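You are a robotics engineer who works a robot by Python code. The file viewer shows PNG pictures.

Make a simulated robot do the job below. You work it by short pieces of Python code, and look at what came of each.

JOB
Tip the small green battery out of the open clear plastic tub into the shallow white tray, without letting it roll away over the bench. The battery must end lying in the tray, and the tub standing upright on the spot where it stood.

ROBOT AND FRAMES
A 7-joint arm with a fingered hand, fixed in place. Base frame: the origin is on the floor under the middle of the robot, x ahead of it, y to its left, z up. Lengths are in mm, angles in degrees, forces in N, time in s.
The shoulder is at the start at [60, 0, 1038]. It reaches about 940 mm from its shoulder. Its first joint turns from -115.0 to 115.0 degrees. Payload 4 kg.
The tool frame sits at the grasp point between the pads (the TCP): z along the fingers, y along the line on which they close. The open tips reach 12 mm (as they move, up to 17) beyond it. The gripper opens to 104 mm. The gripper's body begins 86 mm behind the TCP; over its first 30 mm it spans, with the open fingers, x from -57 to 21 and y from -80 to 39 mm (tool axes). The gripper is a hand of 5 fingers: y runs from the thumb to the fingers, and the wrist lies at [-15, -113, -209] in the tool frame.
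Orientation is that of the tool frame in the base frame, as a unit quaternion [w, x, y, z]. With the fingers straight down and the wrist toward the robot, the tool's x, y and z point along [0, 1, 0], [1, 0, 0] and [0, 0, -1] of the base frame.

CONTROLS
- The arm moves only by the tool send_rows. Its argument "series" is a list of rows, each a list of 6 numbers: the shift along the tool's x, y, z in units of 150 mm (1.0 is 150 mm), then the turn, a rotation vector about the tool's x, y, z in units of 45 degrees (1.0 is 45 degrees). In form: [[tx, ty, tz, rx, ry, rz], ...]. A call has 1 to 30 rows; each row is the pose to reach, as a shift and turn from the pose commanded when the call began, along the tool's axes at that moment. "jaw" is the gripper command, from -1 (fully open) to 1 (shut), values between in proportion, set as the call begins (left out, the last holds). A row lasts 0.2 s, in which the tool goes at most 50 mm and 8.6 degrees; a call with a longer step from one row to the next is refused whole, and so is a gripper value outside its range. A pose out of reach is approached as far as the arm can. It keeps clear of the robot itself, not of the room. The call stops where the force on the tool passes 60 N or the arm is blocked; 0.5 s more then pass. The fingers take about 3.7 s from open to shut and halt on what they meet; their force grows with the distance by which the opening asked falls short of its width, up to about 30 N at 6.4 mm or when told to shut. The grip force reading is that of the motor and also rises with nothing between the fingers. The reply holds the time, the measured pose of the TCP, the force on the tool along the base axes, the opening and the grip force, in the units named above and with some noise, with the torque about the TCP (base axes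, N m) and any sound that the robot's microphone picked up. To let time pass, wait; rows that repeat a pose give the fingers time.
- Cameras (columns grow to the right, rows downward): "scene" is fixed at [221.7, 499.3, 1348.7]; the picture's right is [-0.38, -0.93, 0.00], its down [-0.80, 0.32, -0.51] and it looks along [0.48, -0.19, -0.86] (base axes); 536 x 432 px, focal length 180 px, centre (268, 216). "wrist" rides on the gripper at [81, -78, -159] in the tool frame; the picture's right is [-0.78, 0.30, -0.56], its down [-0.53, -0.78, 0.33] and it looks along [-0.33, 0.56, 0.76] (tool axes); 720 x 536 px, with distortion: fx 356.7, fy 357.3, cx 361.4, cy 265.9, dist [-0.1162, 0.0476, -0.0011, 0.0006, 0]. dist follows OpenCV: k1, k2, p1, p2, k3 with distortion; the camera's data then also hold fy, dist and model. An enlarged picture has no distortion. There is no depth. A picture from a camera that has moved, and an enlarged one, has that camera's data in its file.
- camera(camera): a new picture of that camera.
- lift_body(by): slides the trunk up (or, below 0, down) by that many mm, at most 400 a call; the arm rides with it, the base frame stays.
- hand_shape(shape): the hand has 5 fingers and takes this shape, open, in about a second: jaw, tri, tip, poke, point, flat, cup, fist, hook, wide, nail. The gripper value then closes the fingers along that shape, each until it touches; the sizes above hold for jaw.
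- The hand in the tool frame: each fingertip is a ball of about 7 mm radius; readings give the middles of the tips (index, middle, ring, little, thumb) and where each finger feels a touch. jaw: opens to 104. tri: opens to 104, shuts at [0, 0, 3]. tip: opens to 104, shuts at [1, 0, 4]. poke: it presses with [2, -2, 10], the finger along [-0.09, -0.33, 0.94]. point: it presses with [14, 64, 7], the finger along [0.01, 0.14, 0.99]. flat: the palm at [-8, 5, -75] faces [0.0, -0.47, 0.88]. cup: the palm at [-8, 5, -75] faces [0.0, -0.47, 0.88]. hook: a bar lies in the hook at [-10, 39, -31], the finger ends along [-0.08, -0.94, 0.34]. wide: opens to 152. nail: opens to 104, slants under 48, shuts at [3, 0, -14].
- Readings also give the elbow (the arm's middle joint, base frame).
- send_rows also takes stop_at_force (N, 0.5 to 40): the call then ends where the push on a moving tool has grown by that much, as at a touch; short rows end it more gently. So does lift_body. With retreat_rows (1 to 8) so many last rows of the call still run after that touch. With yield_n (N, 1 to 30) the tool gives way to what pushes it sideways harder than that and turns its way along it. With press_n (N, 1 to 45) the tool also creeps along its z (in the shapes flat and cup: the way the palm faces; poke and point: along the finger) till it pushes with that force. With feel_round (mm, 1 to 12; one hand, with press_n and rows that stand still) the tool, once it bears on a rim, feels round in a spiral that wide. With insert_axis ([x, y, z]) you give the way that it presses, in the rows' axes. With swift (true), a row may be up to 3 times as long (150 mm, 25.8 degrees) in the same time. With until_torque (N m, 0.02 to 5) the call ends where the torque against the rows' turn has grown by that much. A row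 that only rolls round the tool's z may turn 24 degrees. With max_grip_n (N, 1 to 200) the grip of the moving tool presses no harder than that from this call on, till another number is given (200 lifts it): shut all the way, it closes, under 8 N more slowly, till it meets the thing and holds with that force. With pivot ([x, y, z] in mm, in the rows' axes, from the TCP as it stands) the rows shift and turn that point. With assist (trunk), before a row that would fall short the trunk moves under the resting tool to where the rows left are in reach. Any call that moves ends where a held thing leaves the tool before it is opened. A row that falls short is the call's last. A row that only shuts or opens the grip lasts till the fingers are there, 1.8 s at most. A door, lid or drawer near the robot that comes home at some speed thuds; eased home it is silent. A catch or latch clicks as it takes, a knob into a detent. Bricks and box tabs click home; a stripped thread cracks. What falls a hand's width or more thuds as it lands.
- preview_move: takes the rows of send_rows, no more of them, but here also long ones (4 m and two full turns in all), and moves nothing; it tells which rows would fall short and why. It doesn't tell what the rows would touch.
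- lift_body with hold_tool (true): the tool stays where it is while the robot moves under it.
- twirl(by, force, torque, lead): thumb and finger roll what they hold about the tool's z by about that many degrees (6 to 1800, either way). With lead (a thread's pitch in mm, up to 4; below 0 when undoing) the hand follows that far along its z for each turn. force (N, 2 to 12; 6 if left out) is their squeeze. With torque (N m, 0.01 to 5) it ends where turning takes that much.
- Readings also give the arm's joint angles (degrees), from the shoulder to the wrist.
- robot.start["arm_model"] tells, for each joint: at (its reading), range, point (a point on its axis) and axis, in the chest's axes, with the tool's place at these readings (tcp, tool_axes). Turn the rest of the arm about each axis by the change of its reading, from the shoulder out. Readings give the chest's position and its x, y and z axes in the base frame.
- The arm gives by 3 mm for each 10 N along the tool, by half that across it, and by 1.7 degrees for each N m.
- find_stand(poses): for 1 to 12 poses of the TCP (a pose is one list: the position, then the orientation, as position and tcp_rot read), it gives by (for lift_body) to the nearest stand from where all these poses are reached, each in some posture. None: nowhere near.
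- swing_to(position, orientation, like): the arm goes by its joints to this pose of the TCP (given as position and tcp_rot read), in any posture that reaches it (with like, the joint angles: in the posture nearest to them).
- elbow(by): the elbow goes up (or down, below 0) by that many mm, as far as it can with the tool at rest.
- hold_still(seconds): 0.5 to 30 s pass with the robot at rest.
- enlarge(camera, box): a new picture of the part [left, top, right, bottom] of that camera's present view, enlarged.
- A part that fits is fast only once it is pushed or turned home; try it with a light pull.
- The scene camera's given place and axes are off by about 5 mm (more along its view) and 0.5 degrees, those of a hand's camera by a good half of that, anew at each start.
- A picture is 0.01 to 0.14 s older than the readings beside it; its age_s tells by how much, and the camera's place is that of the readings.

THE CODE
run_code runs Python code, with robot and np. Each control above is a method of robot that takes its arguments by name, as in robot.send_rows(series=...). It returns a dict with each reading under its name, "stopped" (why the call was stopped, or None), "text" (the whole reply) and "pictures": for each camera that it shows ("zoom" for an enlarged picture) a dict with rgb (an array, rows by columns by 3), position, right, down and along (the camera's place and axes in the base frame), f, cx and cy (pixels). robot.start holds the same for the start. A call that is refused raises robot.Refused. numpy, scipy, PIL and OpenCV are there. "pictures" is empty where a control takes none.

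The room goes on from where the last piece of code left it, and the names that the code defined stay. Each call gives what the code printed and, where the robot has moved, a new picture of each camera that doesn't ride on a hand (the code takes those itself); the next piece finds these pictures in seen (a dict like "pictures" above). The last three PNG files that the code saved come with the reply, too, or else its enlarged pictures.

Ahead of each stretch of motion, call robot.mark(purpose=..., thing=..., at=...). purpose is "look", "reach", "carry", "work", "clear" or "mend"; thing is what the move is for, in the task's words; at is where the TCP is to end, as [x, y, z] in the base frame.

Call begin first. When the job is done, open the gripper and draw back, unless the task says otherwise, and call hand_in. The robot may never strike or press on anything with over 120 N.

Request:
begin()

```text
The code runs in /workdir/runs/start0.
time_s: 0.0
position: [468.1, 203.8, 1026.9]
tcp_rot: [0.002, 0.708, 0.706, 0.0]
wrist_force: [0.0, -0.8, 0.1]
moment: [-0.02, -0.02, 0.0]
finger_gap: 103.5
finger_force: 0.0
shape: jaw
fingertips: [[5.7, 57.8, 2.8], [-11.5, 59.0, 3.6], [-27.9, 58.5, -1.0], [-43.1, 56.8, -19.8], [0.3, -59.7, 2.3]]
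joint angles: [-11.2, 5.8, 22.7, 109.9, 143.7, -38.1, -123.1]
elbow: [94.0, 6.6, 1389.2]
trunk travel left (down, up): [-618.0, 372.0]
chest position: [0.9, 0.4, 1038.1]
chest axes: [[1.0, 0.0, -0.0008], [0.0, 1.0, -0.0011], [0.0008, 0.0011, 1.0]]
at 0 s; pictures: scene
```

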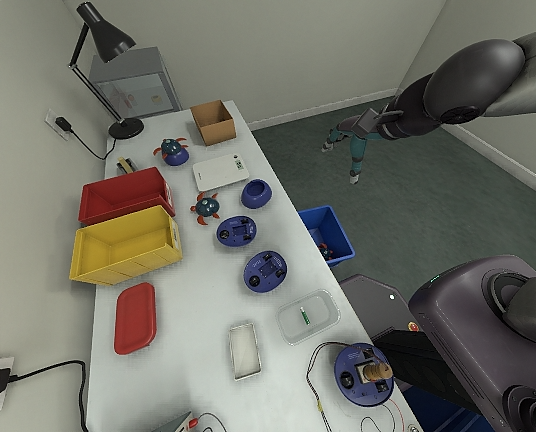

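```python
import json
s=robot.start
for k,v in s.items():
    if k=='pictures':
        for c,p in v.items(): print(c,{a:b for a,b in p.items() if a!='rgb'})
    else: print(k,v)
from PIL import Image
z=robot.enlarge(camera='scene',box=[210,270,370,399])
print(z['text'])
z1=z['pictures']['zoom']
print({a:b for a,b in z1.items() if a!='rgb'},z1['rgb'].shape)
Image.fromarray(z1['rgb']).save('z1.png')
w=robot.camera(camera='wrist')
w0=w['pictures']['wrist']
print({a:b for a,b in w0.items() if a!='rgb'})
Image.fromarray(w0['rgb']).save('w0.png')
Image.fromarray(s['pictures']['scene']['rgb']).resize((1340,1080),Image.LANCZOS).save('s0.png')
```

```text
stopped None
text time_s: 0.0
position: [468.1, 203.8, 1026.9]
tcp_rot: [0.002, 0.708, 0.706, 0.0]
wrist_force: [0.0, -0.8, 0.1]
moment: [-0.02, -0.02, 0.0]
finger_gap: 103.5
finger_force: 0.0
shape: jaw
fingertips: [[5.7, 57.8, 2.8], [-11.5, 59.0, 3.6], [-27.9, 58.5, -1.0], [-43.1, 56.8, -19.8], [0.3, -59.7, 2.3]]
joint angles: [-11.2, 5.8, 22.7, 109.9, 143.7, -38.1, -123.1]
elbow: [94.0, 6.6, 1389.2]
trunk travel left (down, up): [-618.0, 372.0]
chest position: [0.9, 0.4, 1038.1]
chest axes: [[1.0, 0.0, -0.0008], [0.0, 1.0, -0.0011], [0.0008, 0.0011, 1.0]]
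time_s 0.0
position [468.1, 203.8, 1026.9]
tcp_rot [0.002, 0.708, 0.706, 0.0]
wrist_force [0.0, -0.8, 0.1]
moment [-0.02, -0.02, 0.0]
finger_gap 103.5
finger_force 0.0
shape jaw
fingertips [[5.7, 57.8, 2.8], [-11.5, 59.0, 3.6], [-27.9, 58.5, -1.0], [-43.1, 56.8, -19.8], [0.3, -59.7, 2.3]]
joint angles [-11.2, 5.8, 22.7, 109.9, 143.7, -38.1, -123.1]
elbow [94.0, 6.6, 1389.2]
trunk travel left (down, up) [-618.0, 372.0]
chest position [0.9, 0.4, 1038.1]
chest axes [[1.0, 0.0, -0.0008], [0.0, 1.0, -0.0011], [0.0008, 0.0011, 1.0]]
scene {'position': array([ 221.7,  499.3, 1348.7]), 'right': array([-0.3751, -0.927 ,  0.    ]), 'down': array([-0.7955,  0.3219, -0.5135]), 'along': array([ 0.476 , -0.1926, -0.8581]), 'f': 179.6, 'cx': 268.0, 'cy': 216.0, 'age_s': 0.024}
wrist {'position': array([ 390.9,  284.8, 1188.1]), 'right': array([ 0.2968, -0.7757,  0.5569]), 'down': array([-0.7772, -0.5351, -0.3311]), 'along': array([ 0.5548, -0.3346, -0.7617]), 'f': 356.7, 'cx': 361.4, 'cy': 265.9, 'fy': 357.3, 'dist': array([-0.1162,  0.0476, -0.0011,  0.0006,  0.    ]), 'model': 'radial', 'age_s': 0.037}
arm_model {'at': [-11.17, 5.77, 22.7, 109.87, 143.7, -38.11, -123.13], 'range': [[-112.0, 112.0], [-18.0, 155.0], [-147.0, 147.0], [2.0, 152.0], [-164.0, 164.0], [-115.0, 115.0], [-172.0, 172.0]], 'point': [[59.2, -1.0, -99.8], [59.1, -1.1, 0.2], [69.4, 0.8, 104.6], [93.4, 5.3, 348.4], [176.7, 63.2, 300.9], [353.6, 186.3, 199.9], [395.7, 186.4, 144.0]], 'axis': [[0.0008, 0.0011, -1.0], [-0.1938, 0.981, 0.0009], [0.0979, 0.0184, 0.995], [-0.5555, 0.8306, 0.0393], [0.7433, 0.5172, -0.4243], [0.6684, -0.5471, 0.504], [0.6025, 0.0008, -0.7982]], 'slides': [False, False, False, False, False, False, False], 'tcp': [467.2, 201.5, -9.2], 'tool_axes': [[0.0, 1.0, 0.001], [1.0, 0.0, 0.0008], [0.0008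, 0.001, -1.0]]}
3.35 times; it has an f, cx and cy of its own
{'position': array([ 221.7,  499.3, 1348.7]), 'right': array([-0.3751, -0.927 ,  0.    ]), 'down': array([-0.7955,  0.3219, -0.5135]), 'along': array([ 0.476 , -0.1926, -0.8581]), 'f': 601.5, 'cx': 194.3, 'cy': -180.8, 'age_s': 0.024} (432, 536, 3)
{'position': array([ 390.9,  284.8, 1188.1]), 'right': array([ 0.2968, -0.7757,  0.5569]), 'down': array([-0.7772, -0.5351, -0.3311]), 'along': array([ 0.5548, -0.3346, -0.7617]), 'f': 356.7, 'cx': 361.4, 'cy': 265.9, 'fy': 357.3, 'dist': array([-0.1162,  0.0476, -0.0011,  0.0006,  0.    ]), 'model': 'radial', 'age_s': 0.037}
at 0 s; pictures: z1.png, w0.png, s0.png
```

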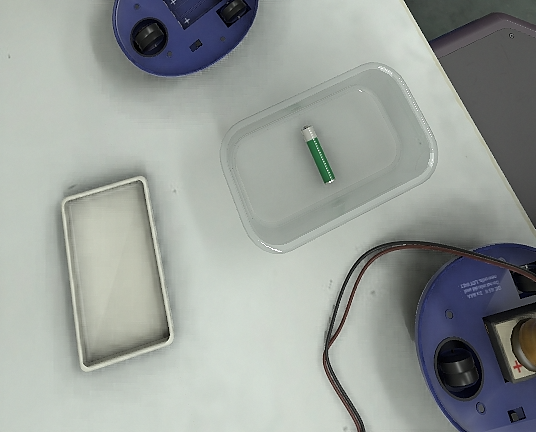

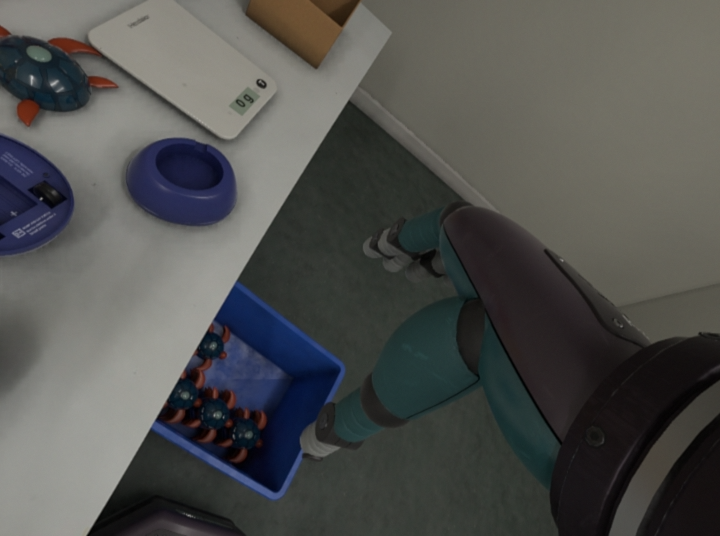

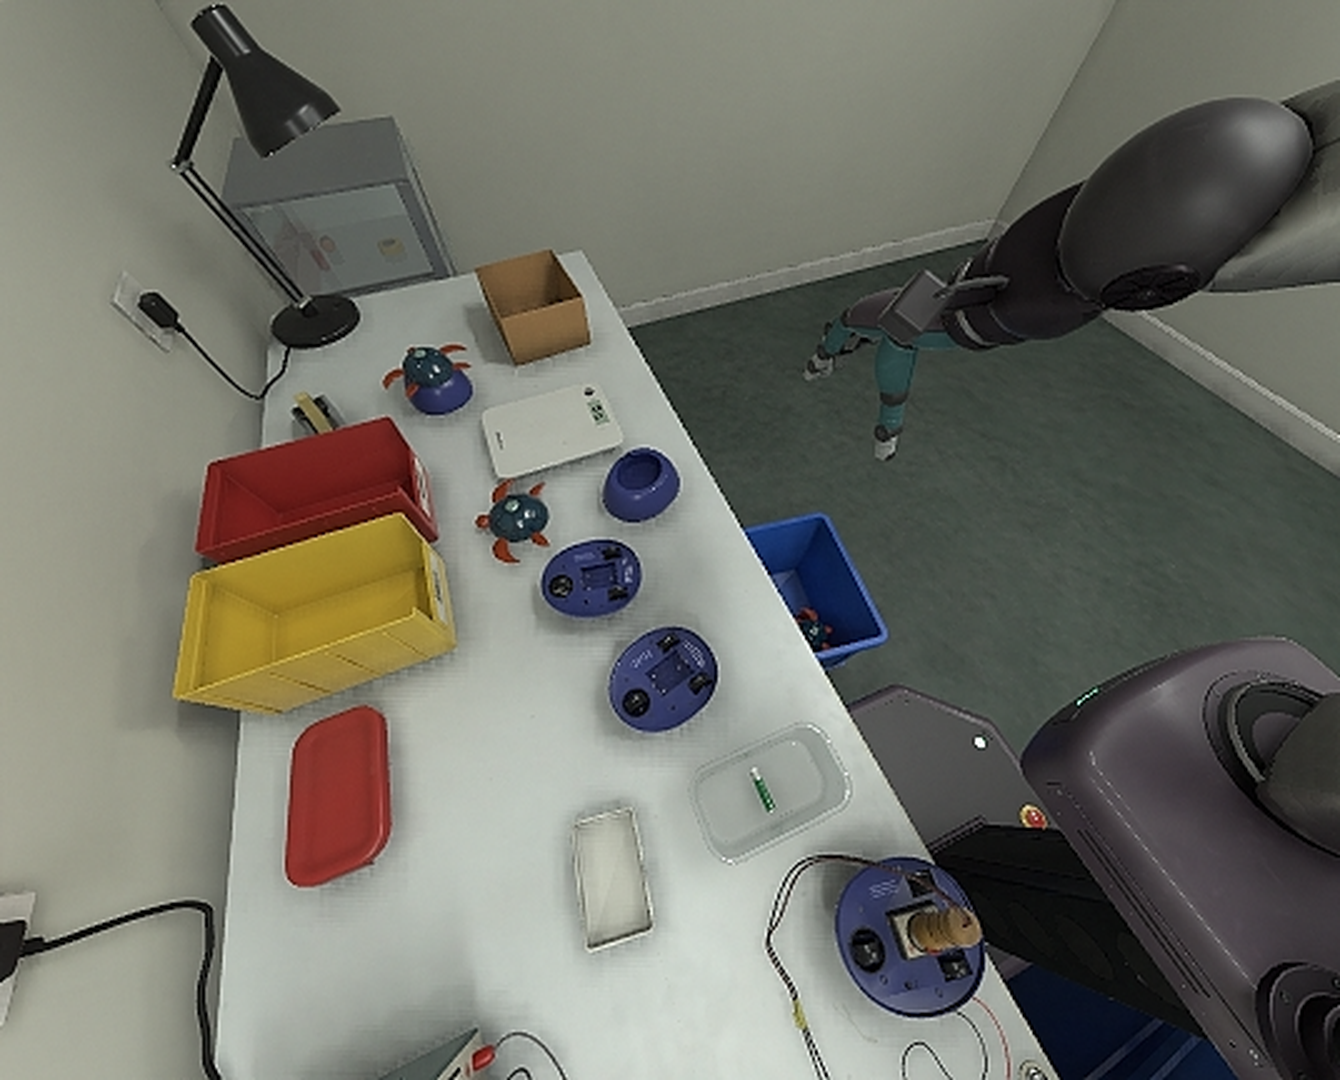

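```python
import cv2
from scipy.spatial.transform import Rotation as Rot
def ray(p,u,v):
    if 'dist' in p and p.get('dist') is not None:
        K=np.array([[p['f'],0,p['cx']],[0,p.get('fy',p['f']),p['cy']],[0,0,1]])
        x,y=cv2.undistortPointsIter(np.array([[[u,v]]],float),K,np.array(p['dist'],float),None,None,(3,100,1e-9))[0,0]
    else:
        x=(u-p['cx'])/p['f'];y=(v-p['cy'])/p.get('fy',p['f'])
    d=x*np.array(p['right'])+y*np.array(p['down'])+np.array(p['along'])
    return np.array(p['position'],float),d/np.linalg.norm(d)
def onz(p,u,v,z):
    o,d=ray(p,u,v);return o+d*(z-o[2])/d[2]
def proj(p,X):
    X=np.atleast_2d(X)-np.array(p['position'])
    c=np.stack([X@np.array(p['right']),X@np.array(p['down']),X@np.array(p['along'])],1)
    if 'dist' in p and p.get('dist') is not None:
        K=np.array([[p['f'],0,p['cx']],[0,p.get('fy',p['f']),p['cy']],[0,0,1]])
        return cv2.projectPoints(c,np.zeros(3),np.zeros(3),K,np.array(p['dist'],float))[0][:,0]
    return np.stack([p['cx']+p['f']*c[:,0]/c[:,2],p['cy']+p.get('fy',p['f'])*c[:,1]/c[:,2]],1)
def tri(*obs):
    A=np.zeros((3,3));b=np.zeros(3);rs=[]
    for p,u,v in obs:
        o,d=ray(p,u,v);M=np.eye(3)-np.outer(d,d);A+=M;b+=M@o;rs.append((o,M))
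    X=np.linalg.solve(A,b)
    return X,[round(float(np.linalg.norm(M@(X-o))),1) for o,M in rs]
def zoom(cam,box,name,scale=2):
    p=robot.enlarge(camera=cam,box=box)['pictures']['zoom']
    im=Image.fromarray(p['rgb'])
    if scale!=1: im=im.resize((im.width*scale,im.height*scale),Image.BICUBIC)
    im.save(name);return p
s0=robot.start['pictures']['scene']
za=zoom('scene',[180,90,300,187],'za.png')
zb=zoom('wrist',[180,0,420,179],'zb.png',1)
zt=zoom('scene',[265,281,355,353],'zt.png')
print(za['rgb'].shape,zb['rgb'].shape,zt['rgb'].shape)
```

```text
(432, 536, 3) (540, 720, 3) (432, 536, 3)
at 0 s; pictures: za.png, zb.png, zt.png
```

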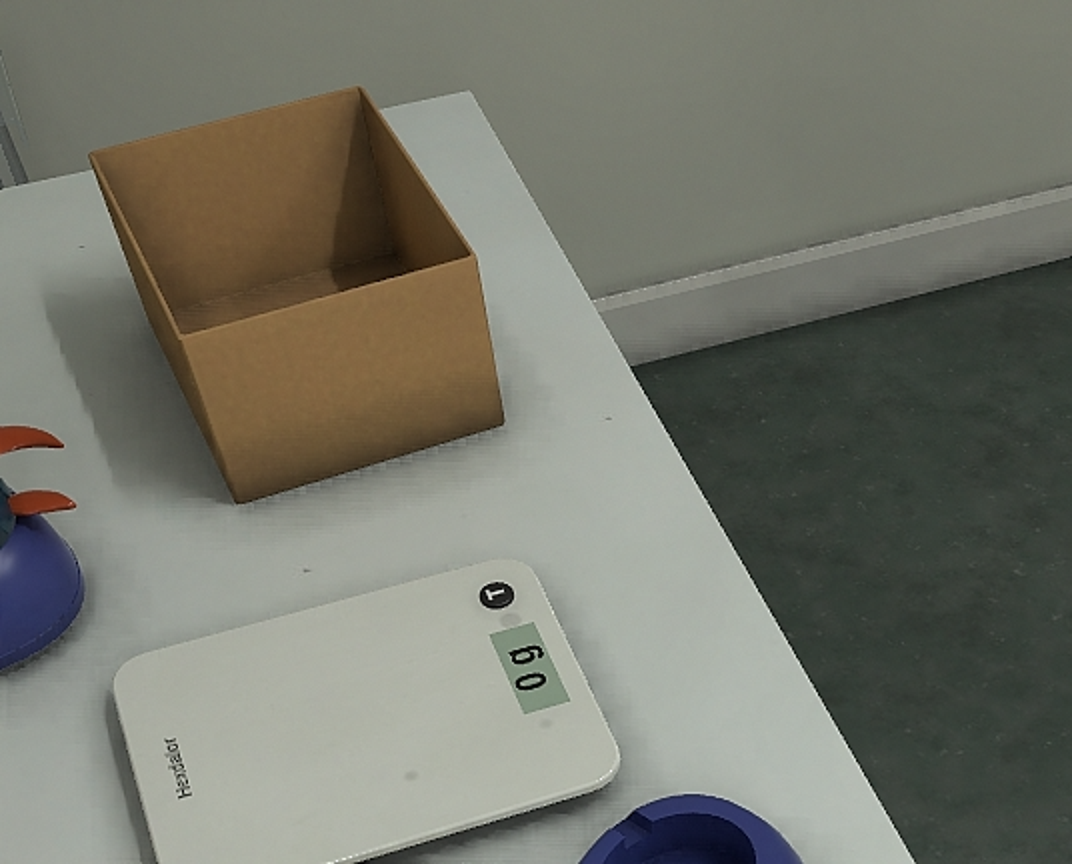

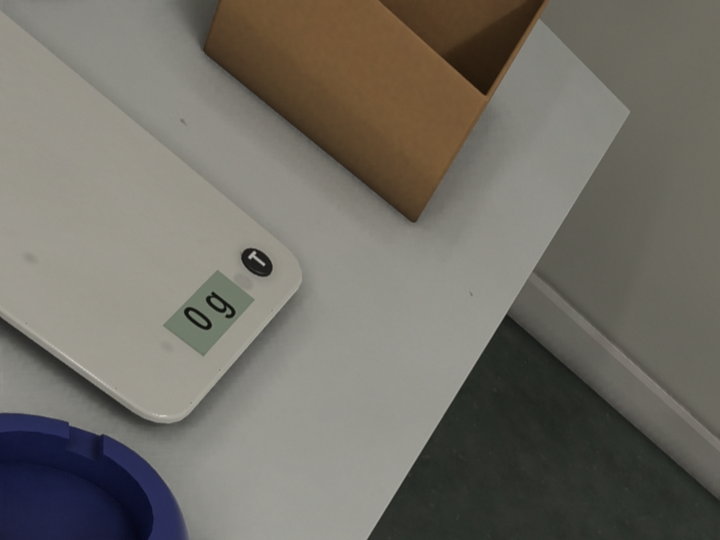

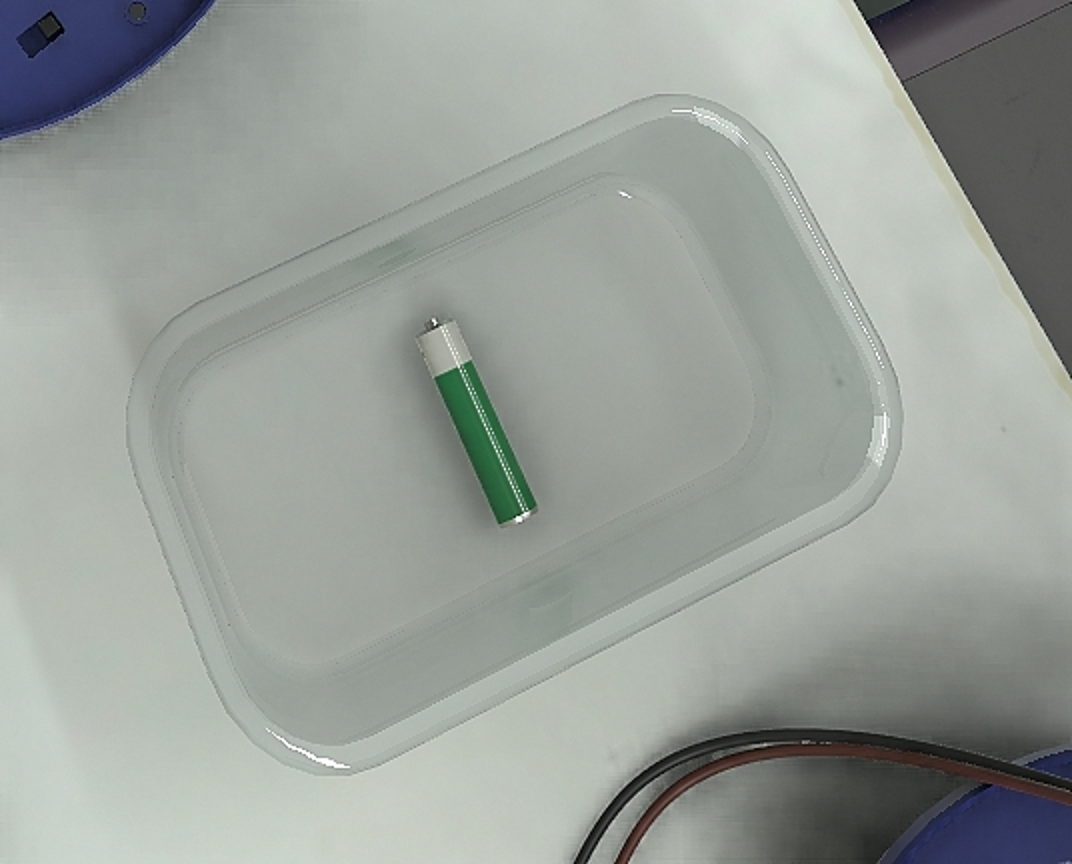

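```python
np.set_printoptions(precision=1,suppress=True)
pairs={'corner':((470,91),(630,111)),'boxR':((504,424),(415,222)),'boxL':((238,503),(204,49)),'speck1':((306,570),(183,121)),'speck2':((608,418),(471,294)),'T':((497,595),(257,262)),'spot':((411,776),(30,258)),'boxtop':((473,256),(487,97))}
for k,(a,b) in pairs.items():
    print(k,*tri((za,a[0]/2,a[1]/2),(zb,*b)))
zr=zoom('scene',[200,314,290,386],'zr.png')
zc=zoom('scene',[200,170,310,259],'zc.png')
zd=zoom('wrist',[0,90,260,284],'zd.png',1)
```

```text
corner [1470.3  245.4  722.7] [6.3, 6.3]
boxR [1081.8  334.9  729.2] [5.2, 5.2]
boxL [1064.1  499.7  733.3] [5.3, 5.3]
speck1 [994.9 476.2 731.7] [5.6, 5.6]
speck2 [1062.1  274.8  729.2] [6.0, 6.0]
T [909.2 386.5 753.9] [5.4, 5.4]
spot [801.4 462.9 753.4] [4.9, 4.9]
boxtop [1085.4  336.2  831.8] [5.1, 5.1]
at 0 s; pictures: zr.png, zc.png, zd.png
```

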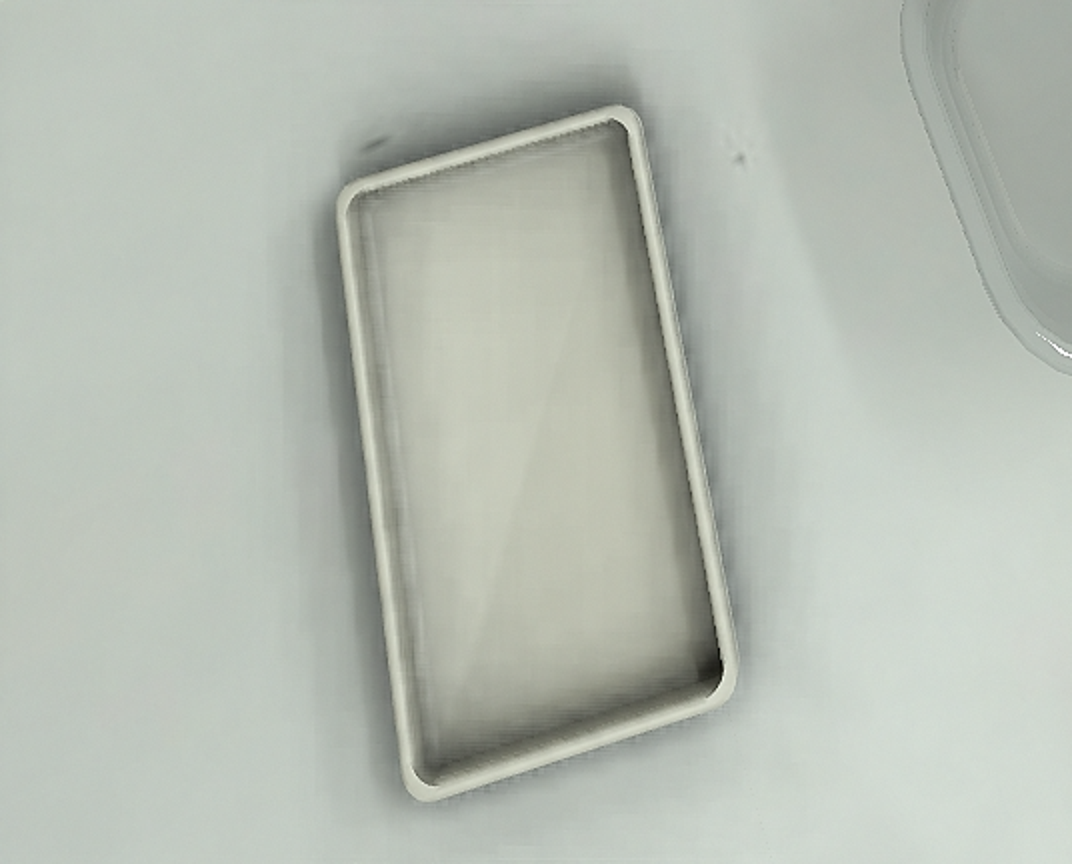

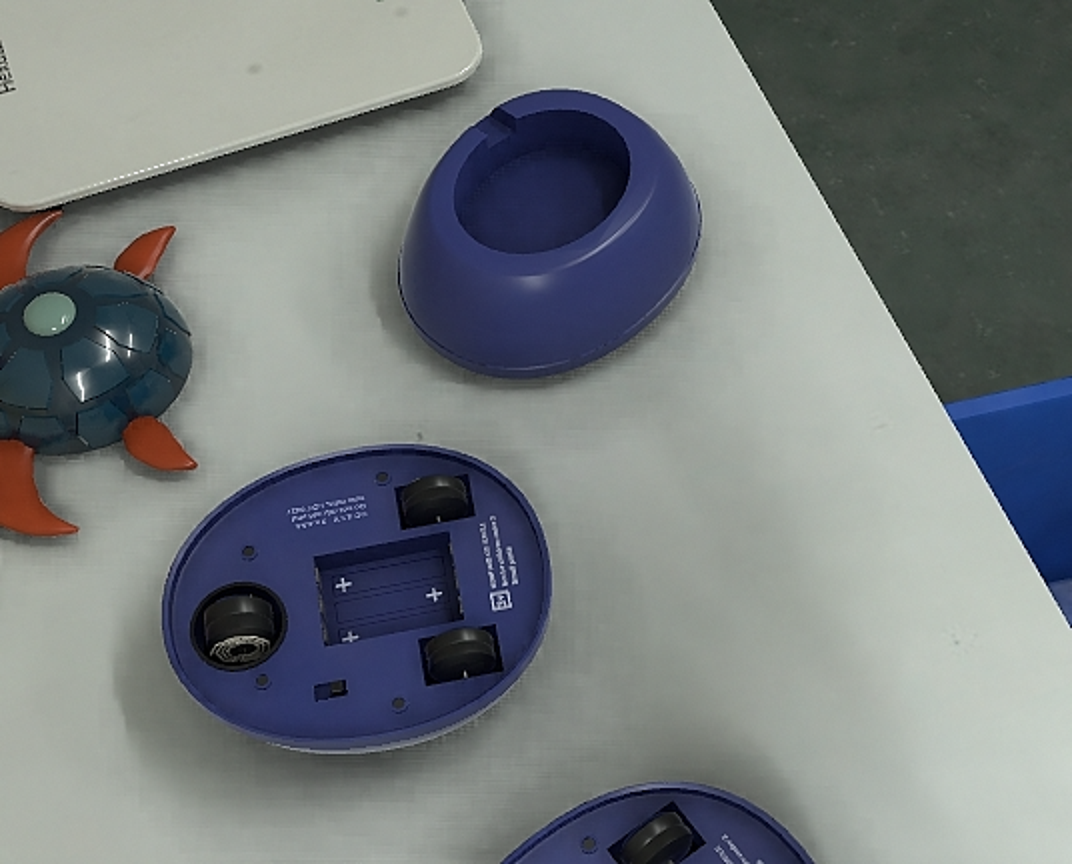

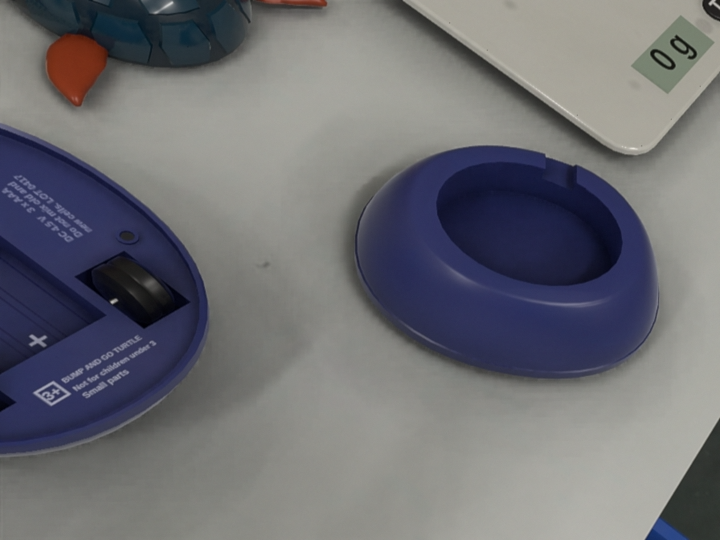

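```python
for k,(a,b) in {'speck':((420,437),(264,264)),'plus':((434,595),(38,341)),'screw':((382,478),(127,236)),'flip':((197,467),(79,105))}.items():
    print(k,*tri((zc,a[0]/2,a[1]/2),(zd,*b)))
for z in (735,745):
    a=onz(zt,433/2,318/2,z);b=onz(zt,520/2,521/2,z);print('batt',a,b,np.linalg.norm(a-b))
for z in (770,790):
  print(z)
  for n,pt in {'r1':(200,300),'r2':(640,100),'r3':(770,140),'r4':(893,370),'r5':(850,521),'r6':(380,765),'r7':(228,710),'r8':(133,465)}.items(): print(n,onz(zt,pt[0]/2,pt[1]/2,z))
print('floor')
for pt in [(230,355),(590,190),(690,245),(750,380),(715,473),(340,657),(228,625),(185,480)]: print(onz(zt,pt[0]/2,pt[1]/2,733))
print('tray')
for pt in [(333,185),(637,97),(742,697),(407,808)]: print(onz(zr,pt[0]/2,pt[1]/2,750))
def topview(p,z,xr,yr,sc,name):
    xs=np.arange(xr[1],xr[0],-1/sc);ys=np.arange(yr[1],yr[0],-1/sc)
    X,Y=np.meshgrid(xs,ys,indexing='ij')
    uv=proj(p,np.stack([X.ravel(),Y.ravel(),np.full(X.size,z)],1)).astype(np.float32)
    im=cv2.remap(p['rgb'],uv[:,0].reshape(X.shape),uv[:,1].reshape(X.shape),cv2.INTER_CUBIC)
    for x in range(int(np.ceil(xr[0]/50)*50),xr[1],50):
        r=int((xr[1]-x)*sc);cv2.line(im,(0,r),(12,r),(255,0,0));cv2.putText(im,str(x),(14,r+4),0,0.45,(255,0,0))
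        for y in range(int(np.ceil(yr[0]/50)*50),yr[1],50): cv2.circle(im,(int((yr[1]-y)*sc),r),1,(255,0,0),-1)
    for y in range(int(np.ceil(yr[0]/50)*50),yr[1],50):
        c=int((yr[1]-y)*sc);cv2.line(im,(c,0),(c,12),(255,0,0));cv2.putText(im,str(y),(c-14,26),0,0.45,(255,0,0))
    Image.fromarray(im).save(name);return im
ze=robot.enlarge(camera='scene',box=[170,230,420,432])['pictures']['zoom']
topview(ze,750,(-150,550),(100,850),1.4,'top.png')
zf=zoom('scene',[310,335,420,424],'zf.png')
```

```text
speck [596.7 451.5 739.4] [3.9, 3.9]
plus [512.5 469.7 767.9] [3.6, 3.6]
screw [559.5 473.3 780.3] [3.8, 3.8]
flip [614.8 539.2 742.7] [3.8, 3.8]
batt [222.5 389.2 735. ] [174.8 390.  735. ] 47.70677487377874
batt [222.5 391.  745. ] [175.6 391.8 745. ] 46.92941175052996
770
r1 [247.1 446.1 770. ]
r2 [246.8 324.  770. ]
r3 [226.3 298.5 770. ]
r4 [171.3 298.7 770. ]
r5 [148.8 325.4 770. ]
r6 [148.4 447.1 770. ]
r7 [170. 474. 770.]
r8 [221.4 474.9 770. ]
790
r1 [246.2 447.9 790. ]
r2 [245.9 330.  790. ]
r3 [226.1 305.4 790. ]
r4 [173.1 305.7 790. ]
r5 [151.3 331.4 790. ]
r6 [150.9 448.9 790. ]
r7 [171.8 474.9 790. ]
r8 [221.4 475.7 790. ]
floor
[234.4 440.7 733. ]
[233.9 336.4 733. ]
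[212.5 318.7 733. ]
[179.8 320.8 733. ]
[165.5 339.8 733. ]
[166.2 443.1 733. ]
[182.1 465.3 733. ]
[213.6 462.6 733. ]
tray
[251.1 609.3 750. ]
[241.  536.5 750. ]
[128.1 552.9 750. ]
[137.8 624.6 750. ]
at 0 s; pictures: top.png, zf.png
```

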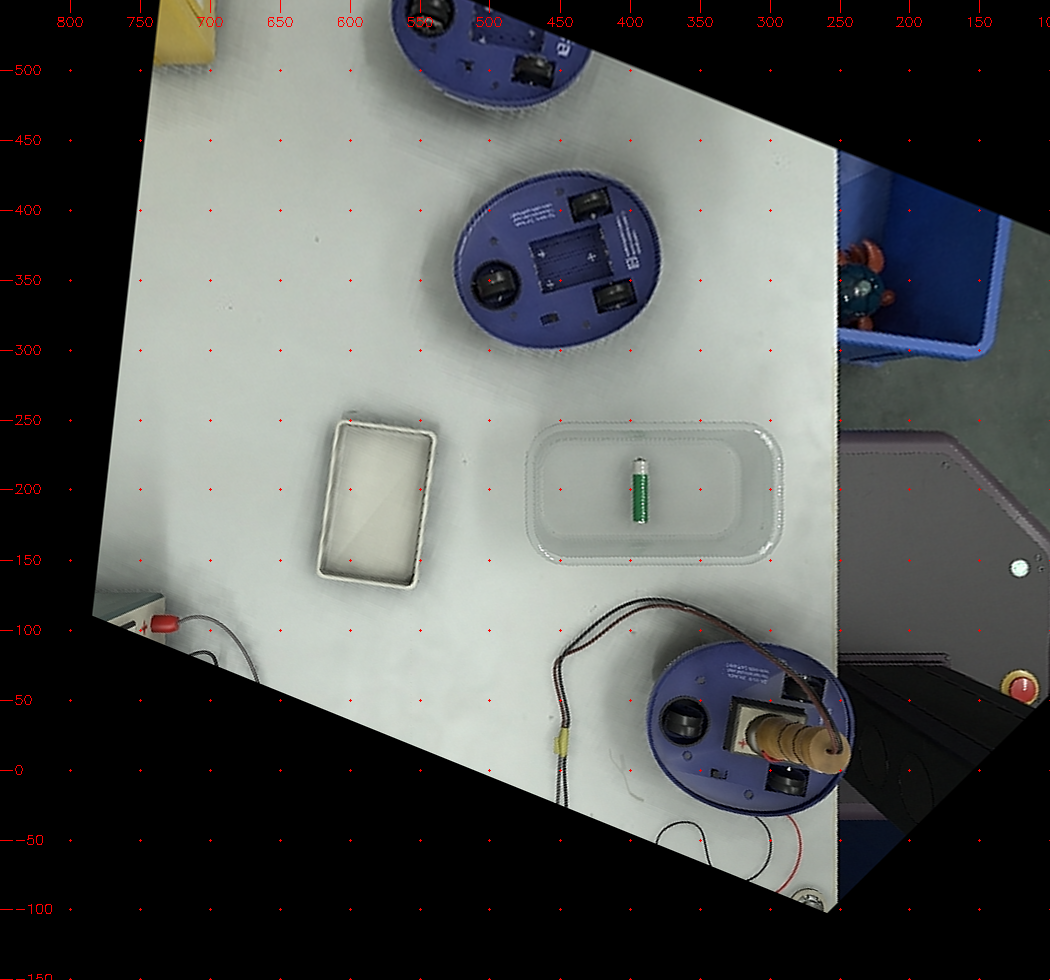

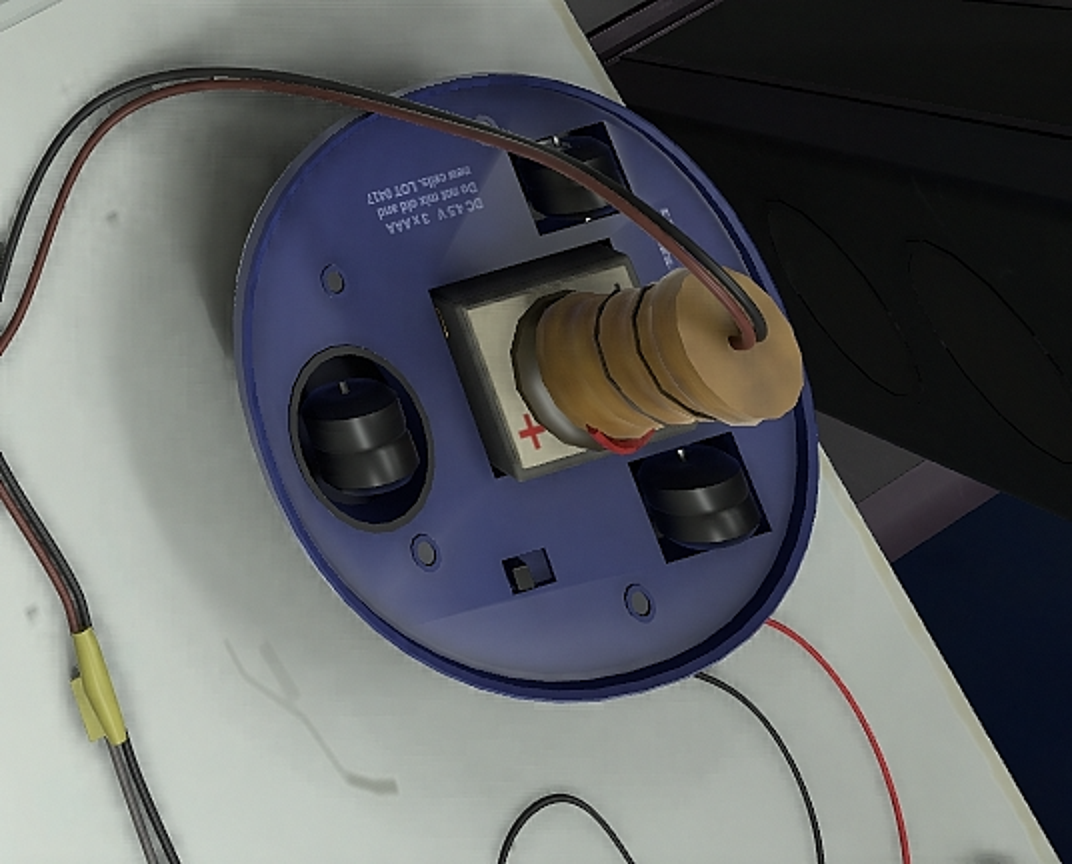

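```python
zh=zoom('scene',[310,100,420,189],'zh.png')
zw=zoom('wrist',[260,180,620,480],'zw.png',1)
zp=zoom('scene',[90,280,279,432],'zp.png')
```

```text
at 0 s; pictures: zh.png, zw.png, zp.png
```

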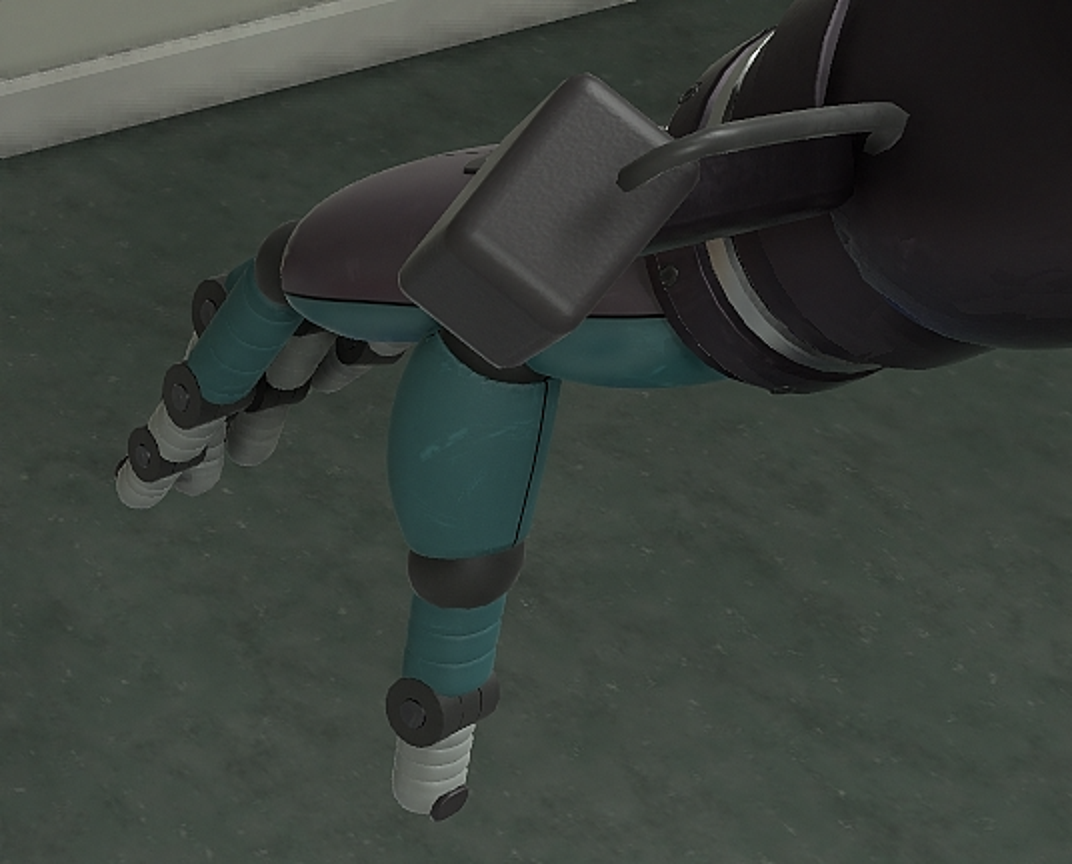

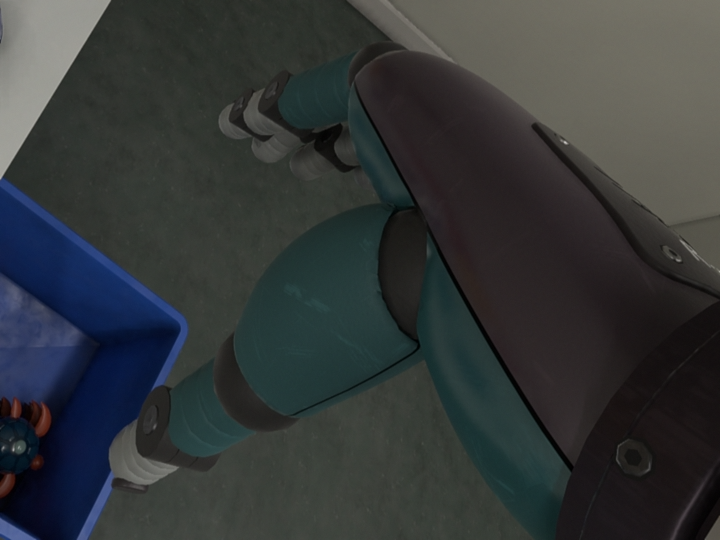

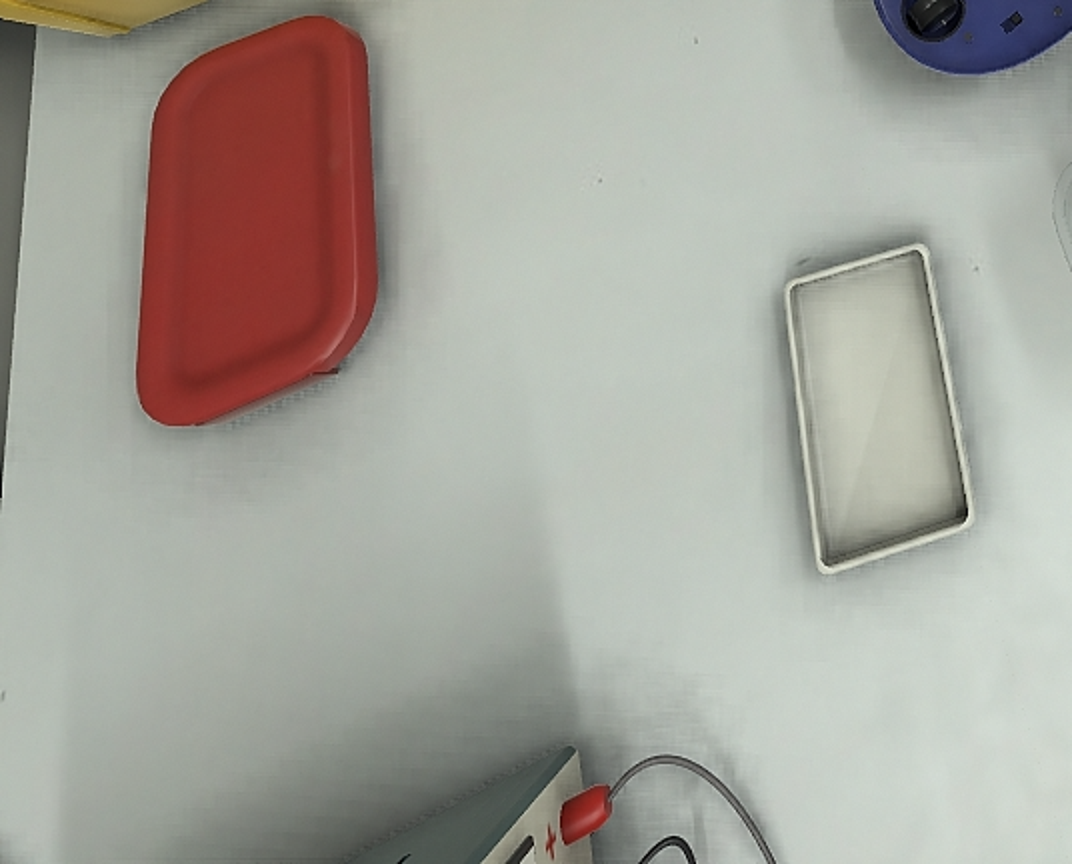

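```python
am=robot.start['arm_model']
def q2R(q): return Rot.from_quat([q[1],q[2],q[3],q[0]]).as_matrix()
def R2q(R):
    q=Rot.from_matrix(R).as_quat();return [float(q[3]),float(q[0]),float(q[1]),float(q[2])]
def Rx(a): return Rot.from_euler('x',a,degrees=True).as_matrix()
def Ry(a): return Rot.from_euler('y',a,degrees=True).as_matrix()
def Rz(a): return Rot.from_euler('z',a,degrees=True).as_matrix()
R0=np.array([[0,1,0],[1,0,0],[0,0,-1.]])
P0=np.array(s['position']);Rs=q2R(s['tcp_rot'])
def intool(p,u,v,x,P=P0,R=Rs):
    o,d=ray(p,u,v);o=R.T@(o-P);d=R.T@d;return o+d*(x-o[0])/d[0]
print('thumb IP',intool(zw,148,418,9),'thumb MCP',intool(zw,256,380,2),'tip',intool(zw,132,458,0))
print('index DIP',intool(zw,238,102,14),'PIP',intool(zw,270,87,16),'MCP',intool(zw,380,75,10))
chest=np.array(s['chest position'])
def fk(q,chest=chest):
    T=np.eye(4);pts=[]
    for i in range(7):
        a=np.array(am['axis'][i]);p=np.array(am['point'][i])
        pts.append(T[:3,:3]@p+T[:3,3]+chest)
        R=Rot.from_rotvec(a/np.linalg.norm(a)*np.radians(q[i]-am['at'][i])).as_matrix()
        M=np.eye(4);M[:3,:3]=R;M[:3,3]=p-R@p;T=T@M
    return T[:3,:3]@np.array(am['tcp'])+T[:3,3]+chest,T[:3,:3]@np.array(am['tool_axes']).T,np.array(pts)
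from scipy.optimize import least_squares
lo=np.array(am['range'])[:,0];hi=np.array(am['range'])[:,1]
def ik(P,R,q0):
    def f(q):
        p,r,_=fk(q);return np.r_[p-P,300*Rot.from_matrix(r@R.T).as_rotvec(),0.02*(q-q0)]
    r=least_squares(f,np.clip(q0,lo+.1,hi-.1),bounds=(lo,hi));return r.x,np.linalg.norm(r.fun[:6])
def interp(Pa,Ra,Pb,Rb,n):
    rv=Rot.from_matrix(Ra.T@Rb).as_rotvec()
    return [(Pa+(Pb-Pa)*t,Ra@Rot.from_rotvec(rv*t).as_matrix()) for t in np.arange(1,n+1)/n]
def rows(poses,Pc,Rc):
    return [[float(a) for a in np.r_[Rc.T@(P-Pc)/150,Rot.from_matrix(Rc.T@R).as_rotvec(degrees=True)/45]] for P,R in poses]
for beta in (15,25):
    Rg=Rx(-beta)@R0
    way=[(np.array([199,425,900.]),Rg),(np.array([199,415,775.]),Rg),(np.array([199,415,850.]),Rg),(np.array([200,690,860.]),Rz(-8)@Rx(35)@Rg),(np.array([194,610,875.]),Rz(-8)@Rx(95)@Rg)]
    q=np.array(am['at']);Pa,Ra=P0,Rs
    print('beta',beta,Rg[:,2])
    for Pb,Rb in way:
        for P,R in interp(Pa,Ra,Pb,Rb,8): q,e=ik(P,R,q)
        pts=fk(q)[2];print(q,round(e,1),'elbow',pts[3],'wrist',pts[5]);Pa,Ra=Pb,Rb
    print(robot.preview_move(series=rows(way,P0,Rs))['text'])
```

```text
thumb IP [  9.  -50.8 -17.3] thumb MCP [  2.  -39.7 -47.8] tip [  0.  -58.1   1.9]
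index DIP [ 14.   55.6 -10.8] PIP [ 16.   47.8 -34.4] MCP [ 10.   32.1 -77.1]
beta 15 [ 0.  -0.3 -1. ]
[-62.6  38.4  33.3  95.4 122.8 -80.4 -66.6] 0.0 elbow [ 159.9  192.2 1312.6] wrist [  85.6  464.7 1105.9]
[-66.   52.3  27.9  97.9 114.2 -70.8 -53.7] 0.0 elbow [ 172.5  252.  1252.7] wrist [ 85.6 454.8 980.9]
[-63.5  42.9  31.4  98.6 119.6 -75.8 -60.8] 0.0 elbow [ 166.1  212.1 1295. ] wrist [  85.6  454.8 1055.9]
[-76.8  64.   26.5  54.6 109.2 -68.4 -47.1] 0.0 elbow [ 132.   305.4 1191.8] wrist [  75.8  621.1 1051.5]
[-79.8  59.1  13.8 101.4  44.9 -75.4  61.2] 0.0 elbow [ 113.   294.8 1218.1] wrist [ 52.5 419.3 896.6]
every row is in reach
fingertips at the last pose, as now bent (base frame): [[250.0, 604.0, 884.0], [251.0, 602.0, 867.0], [250.0, 596.0, 851.0], [245.0, 575.0, 839.0], [134.0, 618.0, 878.0]]
beta 25 [ 0.  -0.4 -0.9]
[-65.5  43.8  31.9  87.8 124.3 -89.7 -74.3] 0.0 elbow [ 160.4  219.3 1291.3] wrist [  85.6  499.9 1095.9]
[-67.7  56.9  27.6  89.8 118.4 -79.8 -63.5] 0.0 elbow [ 170.9  270.4 1229.8] wrist [ 85.6 489.9 970.9]
[-65.9  47.9  30.4  90.8 122.2 -85.  -69.2] 0.0 elbow [ 166.   236.1 1273.1] wrist [  85.6  489.9 1045.9]
[-79.1  69.7  27.1  40.5 114.7 -78.7 -62. ] 0.0 elbow [ 121.7  321.4 1160.2] wrist [  80.6  655.3 1063.4]
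[-79.4  54.1  14.4 102.1  51.8 -66.1  50. ] 0.0 elbow [ 112.   277.6 1244. ] wrist [ 53.5 426.2 932.5]
every row is in reach
fingertips at the last pose, as now bent (base frame): [[250.0, 605.0, 883.0], [251.0, 600.0, 866.0], [249.0, 591.0, 852.0], [244.0, 569.0, 844.0], [134.0, 618.0, 878.0]]
at 0 s; pictures: scene
```

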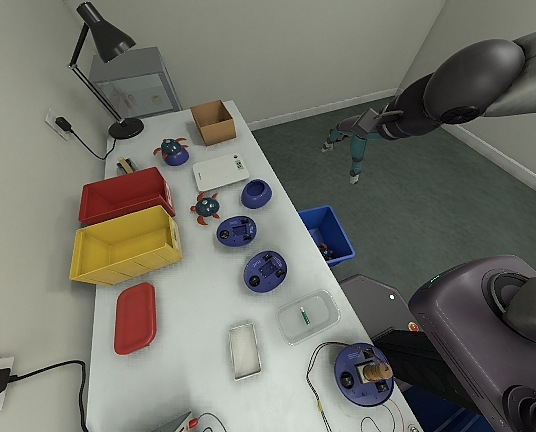

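```python
Rg=Ry(9)@Rx(-30)@R0
print(np.round(Rg,2).tolist())
camP=Rs.T@(w0['position']-P0);camR=Rs.T@np.stack([w0['right'],w0['down'],w0['along']],1)
def wcam(P,R):
    c=dict(w0);c['position']=P+R@camP;A=R@camR;c['right'],c['down'],c['along']=A.T;return c
tubpts=np.array([[246,476,790],[246,305,790],[151,305,790],[151,476,790]])
traypts=np.array([[251,609,760],[241,536,760],[128,553,760],[138,625,760]])
Ppre=np.array([248,410,850.])
rv=Rot.from_matrix(Rs.T@Rg).as_rotvec()
way=[]
for P,t in [((300,370,960),.45),((262,402,925),.6),(Ppre,1),((241,410,772),1)]:
    R=Rs@Rot.from_rotvec(rv*t).as_matrix();P=np.array(P,float);c=wcam(P,R);way.append((P,R))
    print(P,c['position'],proj(c,tubpts).round().tolist(),proj(c,traypts).round().tolist())
way+=[(np.array([241,410,840.]),Rg),(np.array([246,670,860.]),Rz(-8)@Rx(45)@Rg),(np.array([236,610,875.]),Rz(-8)@Rx(95)@Rg)]
q=np.array(am['at']);Pa,Ra=P0,Rs
for Pb,Rb in way:
    for P,R in interp(Pa,Ra,Pb,Rb,8): q,e=ik(P,R,q)
    pts=fk(q)[2];print(q,round(e,1),'elbow',pts[3],'wrist',pts[5]);Pa,Ra=Pb,Rb
print(robot.preview_move(series=rows(way,P0,Rs))['text'])
```

```text
[[-0.08, 0.99, -0.14], [0.87, 0.0, -0.5], [-0.49, -0.16, -0.86]]
[300. 370. 960.] [ 231.7  485.4 1103.3] [[63.0, 322.0], [251.0, 421.0], [194.0, 535.0], [-91.0, 478.0]] [[-241.0, 184.0], [-41.0, 281.0], [-715.0, 565.0], [-3233.0, 637.0]]
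[262. 402. 925.] [ 196.2  527.8 1060.5] [[142.0, 286.0], [303.0, 393.0], [253.0, 499.0], [33.0, 420.0]] [[-89.0, 136.0], [46.0, 239.0], [-287.0, 415.0], [-1475.0, 313.0]]
[248. 410. 850.] [187.6 560.4 960.6] [[209.0, 248.0], [347.0, 383.0], [290.0, 497.0], [71.0, 419.0]] [[-139.0, -61.0], [85.0, 166.0], [-580.0, 416.0], [-22127.0, -2249.0]]
[241. 410. 772.] [180.6 560.4 882.6] [[327.0, 249.0], [436.0, 404.0], [383.0, 544.0], [172.0, 496.0]] [[-148.0, -301.0], [173.0, 136.0], [-1263.0, 706.0], [-42969331.0, -6191694.0]]
[-45.1  25.5  32.6 100.2 127.7 -71.4 -86.2] 0.0 elbow [ 165.9  105.6 1354.4] wrist [ 200.8  403.6 1174.2]
[-52.9  34.5  32.4  94.4 126.7 -77.5 -82.2] 0.0 elbow [ 179.4  157.1 1326.9] wrist [ 167.5  451.7 1138.2]
[-58.4  49.4  29.9  85.6 125.8 -83.8 -85.2] 0.0 elbow [ 199.3  225.3 1266.2] wrist [ 165.5  501.7 1054.1]
[-60.7  58.2  27.3  85.1 122.4 -78.1 -79.2] 0.0 elbow [ 205.4  258.3 1223.2] wrist [158.5 501.7 976.1]
[-59.1  50.4  29.8  86.  125.6 -83.2 -83.7] 0.0 elbow [ 198.2  230.5 1261.7] wrist [ 158.5  501.7 1044.1]
[-68.1  60.9  27.8  58.3 116.4 -61.2 -61.8] 0.0 elbow [ 174.   282.7 1209.1] wrist [ 153.2  602.8 1069.1]
[-64.2  52.3  21.  104.7  36.1 -57.6  43.9] 0.0 elbow [ 180.2  248.3 1252.7] wrist [124.8 412.4 948.5]
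every row is in reach
fingertips at the last pose, as now bent (base frame): [[292.0, 615.0, 883.0], [293.0, 609.0, 867.0], [294.0, 598.0, 853.0], [292.0, 574.0, 848.0], [175.0, 609.0, 877.0]]
at 0 s; pictures: scene
```

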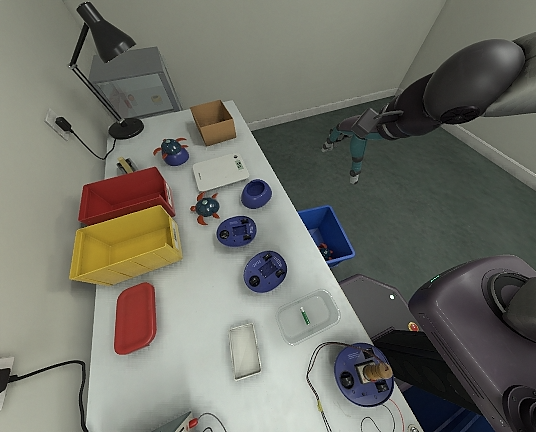

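```python
def ez(cam,box): return robot.enlarge(camera=cam,box=box)['pictures']['zoom']
zturt=ez('scene',[220,236,310,308]);zmid=ez('scene',[235,290,325,362]);zedge=ez('scene',[275,225,365,297])
cmd={'P':P0.copy(),'R':Rs.copy()}
def brief(r):
    print({k:r.get(k) for k in ('time_s','stopped','position','tcp_rot','wrist_force','moment','finger_gap','finger_force','joint angles')})
def go(poses,**kw):
    r=robot.send_rows(series=rows(poses,cmd['P'],cmd['R']),**kw)
    if r['stopped']: cmd['P'],cmd['R']=np.array(r['position']),q2R(r['tcp_rot'])
    else: cmd['P'],cmd['R']=np.array(poses[-1][0],float),poses[-1][1]
    return r
def ease(n):
    t=np.arange(1,n+1)/n;return 0.25*t+0.75*(3*t*t-2*t**3)
def line(Pb,Rb,n):
    Pa,Ra=cmd['P'],cmd['R'];rv=Rot.from_matrix(Ra.T@Rb).as_rotvec()
    return [(Pa+(np.array(Pb)-Pa)*t,Ra@Rot.from_rotvec(rv*t).as_matrix()) for t in ease(n)]
robot.mark(purpose='reach',thing='clear plastic tub',at=[241,410,772])
r=robot.hand_shape(shape='tri')
R1=Rs@Rot.from_rotvec(rv*.6).as_matrix()
r1=go(line([262,402,925],R1,11),jaw=0.28);print(r1['text'])
w1=robot.camera(camera='wrist')['pictures']['wrist'];Image.fromarray(w1['rgb']).resize((1440,1072),Image.BICUBIC).save('w1.png')
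w1t=zoom('wrist',[20,270,350,516],'w1t.png',2)
```

```text
time_s: 4.5
position: [259.8, 400.4, 927.7]
tcp_rot: [0.077, 0.688, 0.707, -0.143]
wrist_force: [0.3, 0.2, -0.6]
moment: [0.01, 0.01, -0.01]
finger_gap: 35.9
finger_force: 0.1
shape: tri
fingertips: [[7.9, 26.3, 3.8], [-9.2, 25.5, 3.9], [-25.6, -6.7, -55.9], [-36.6, -7.2, -61.5], [0.8, -26.6, 3.1]]
joint angles: [-50.7, 33.8, 35.1, 95.5, 126.1, -78.0, -81.7]
elbow: [181.3, 147.2, 1327.8]
joints allow a turn about the tool's z of: [80.0, -90.0]
trunk travel left (down, up): [-618.0, 372.0]
chest position: [0.6, 1.0, 1039.4]
chest axes: [[1.0, 0.0, -0.0006], [0.0, 1.0, -0.002], [0.0006, 0.002, 1.0]]
at 4 s; pictures: scene, w1.png, w1t.png
```

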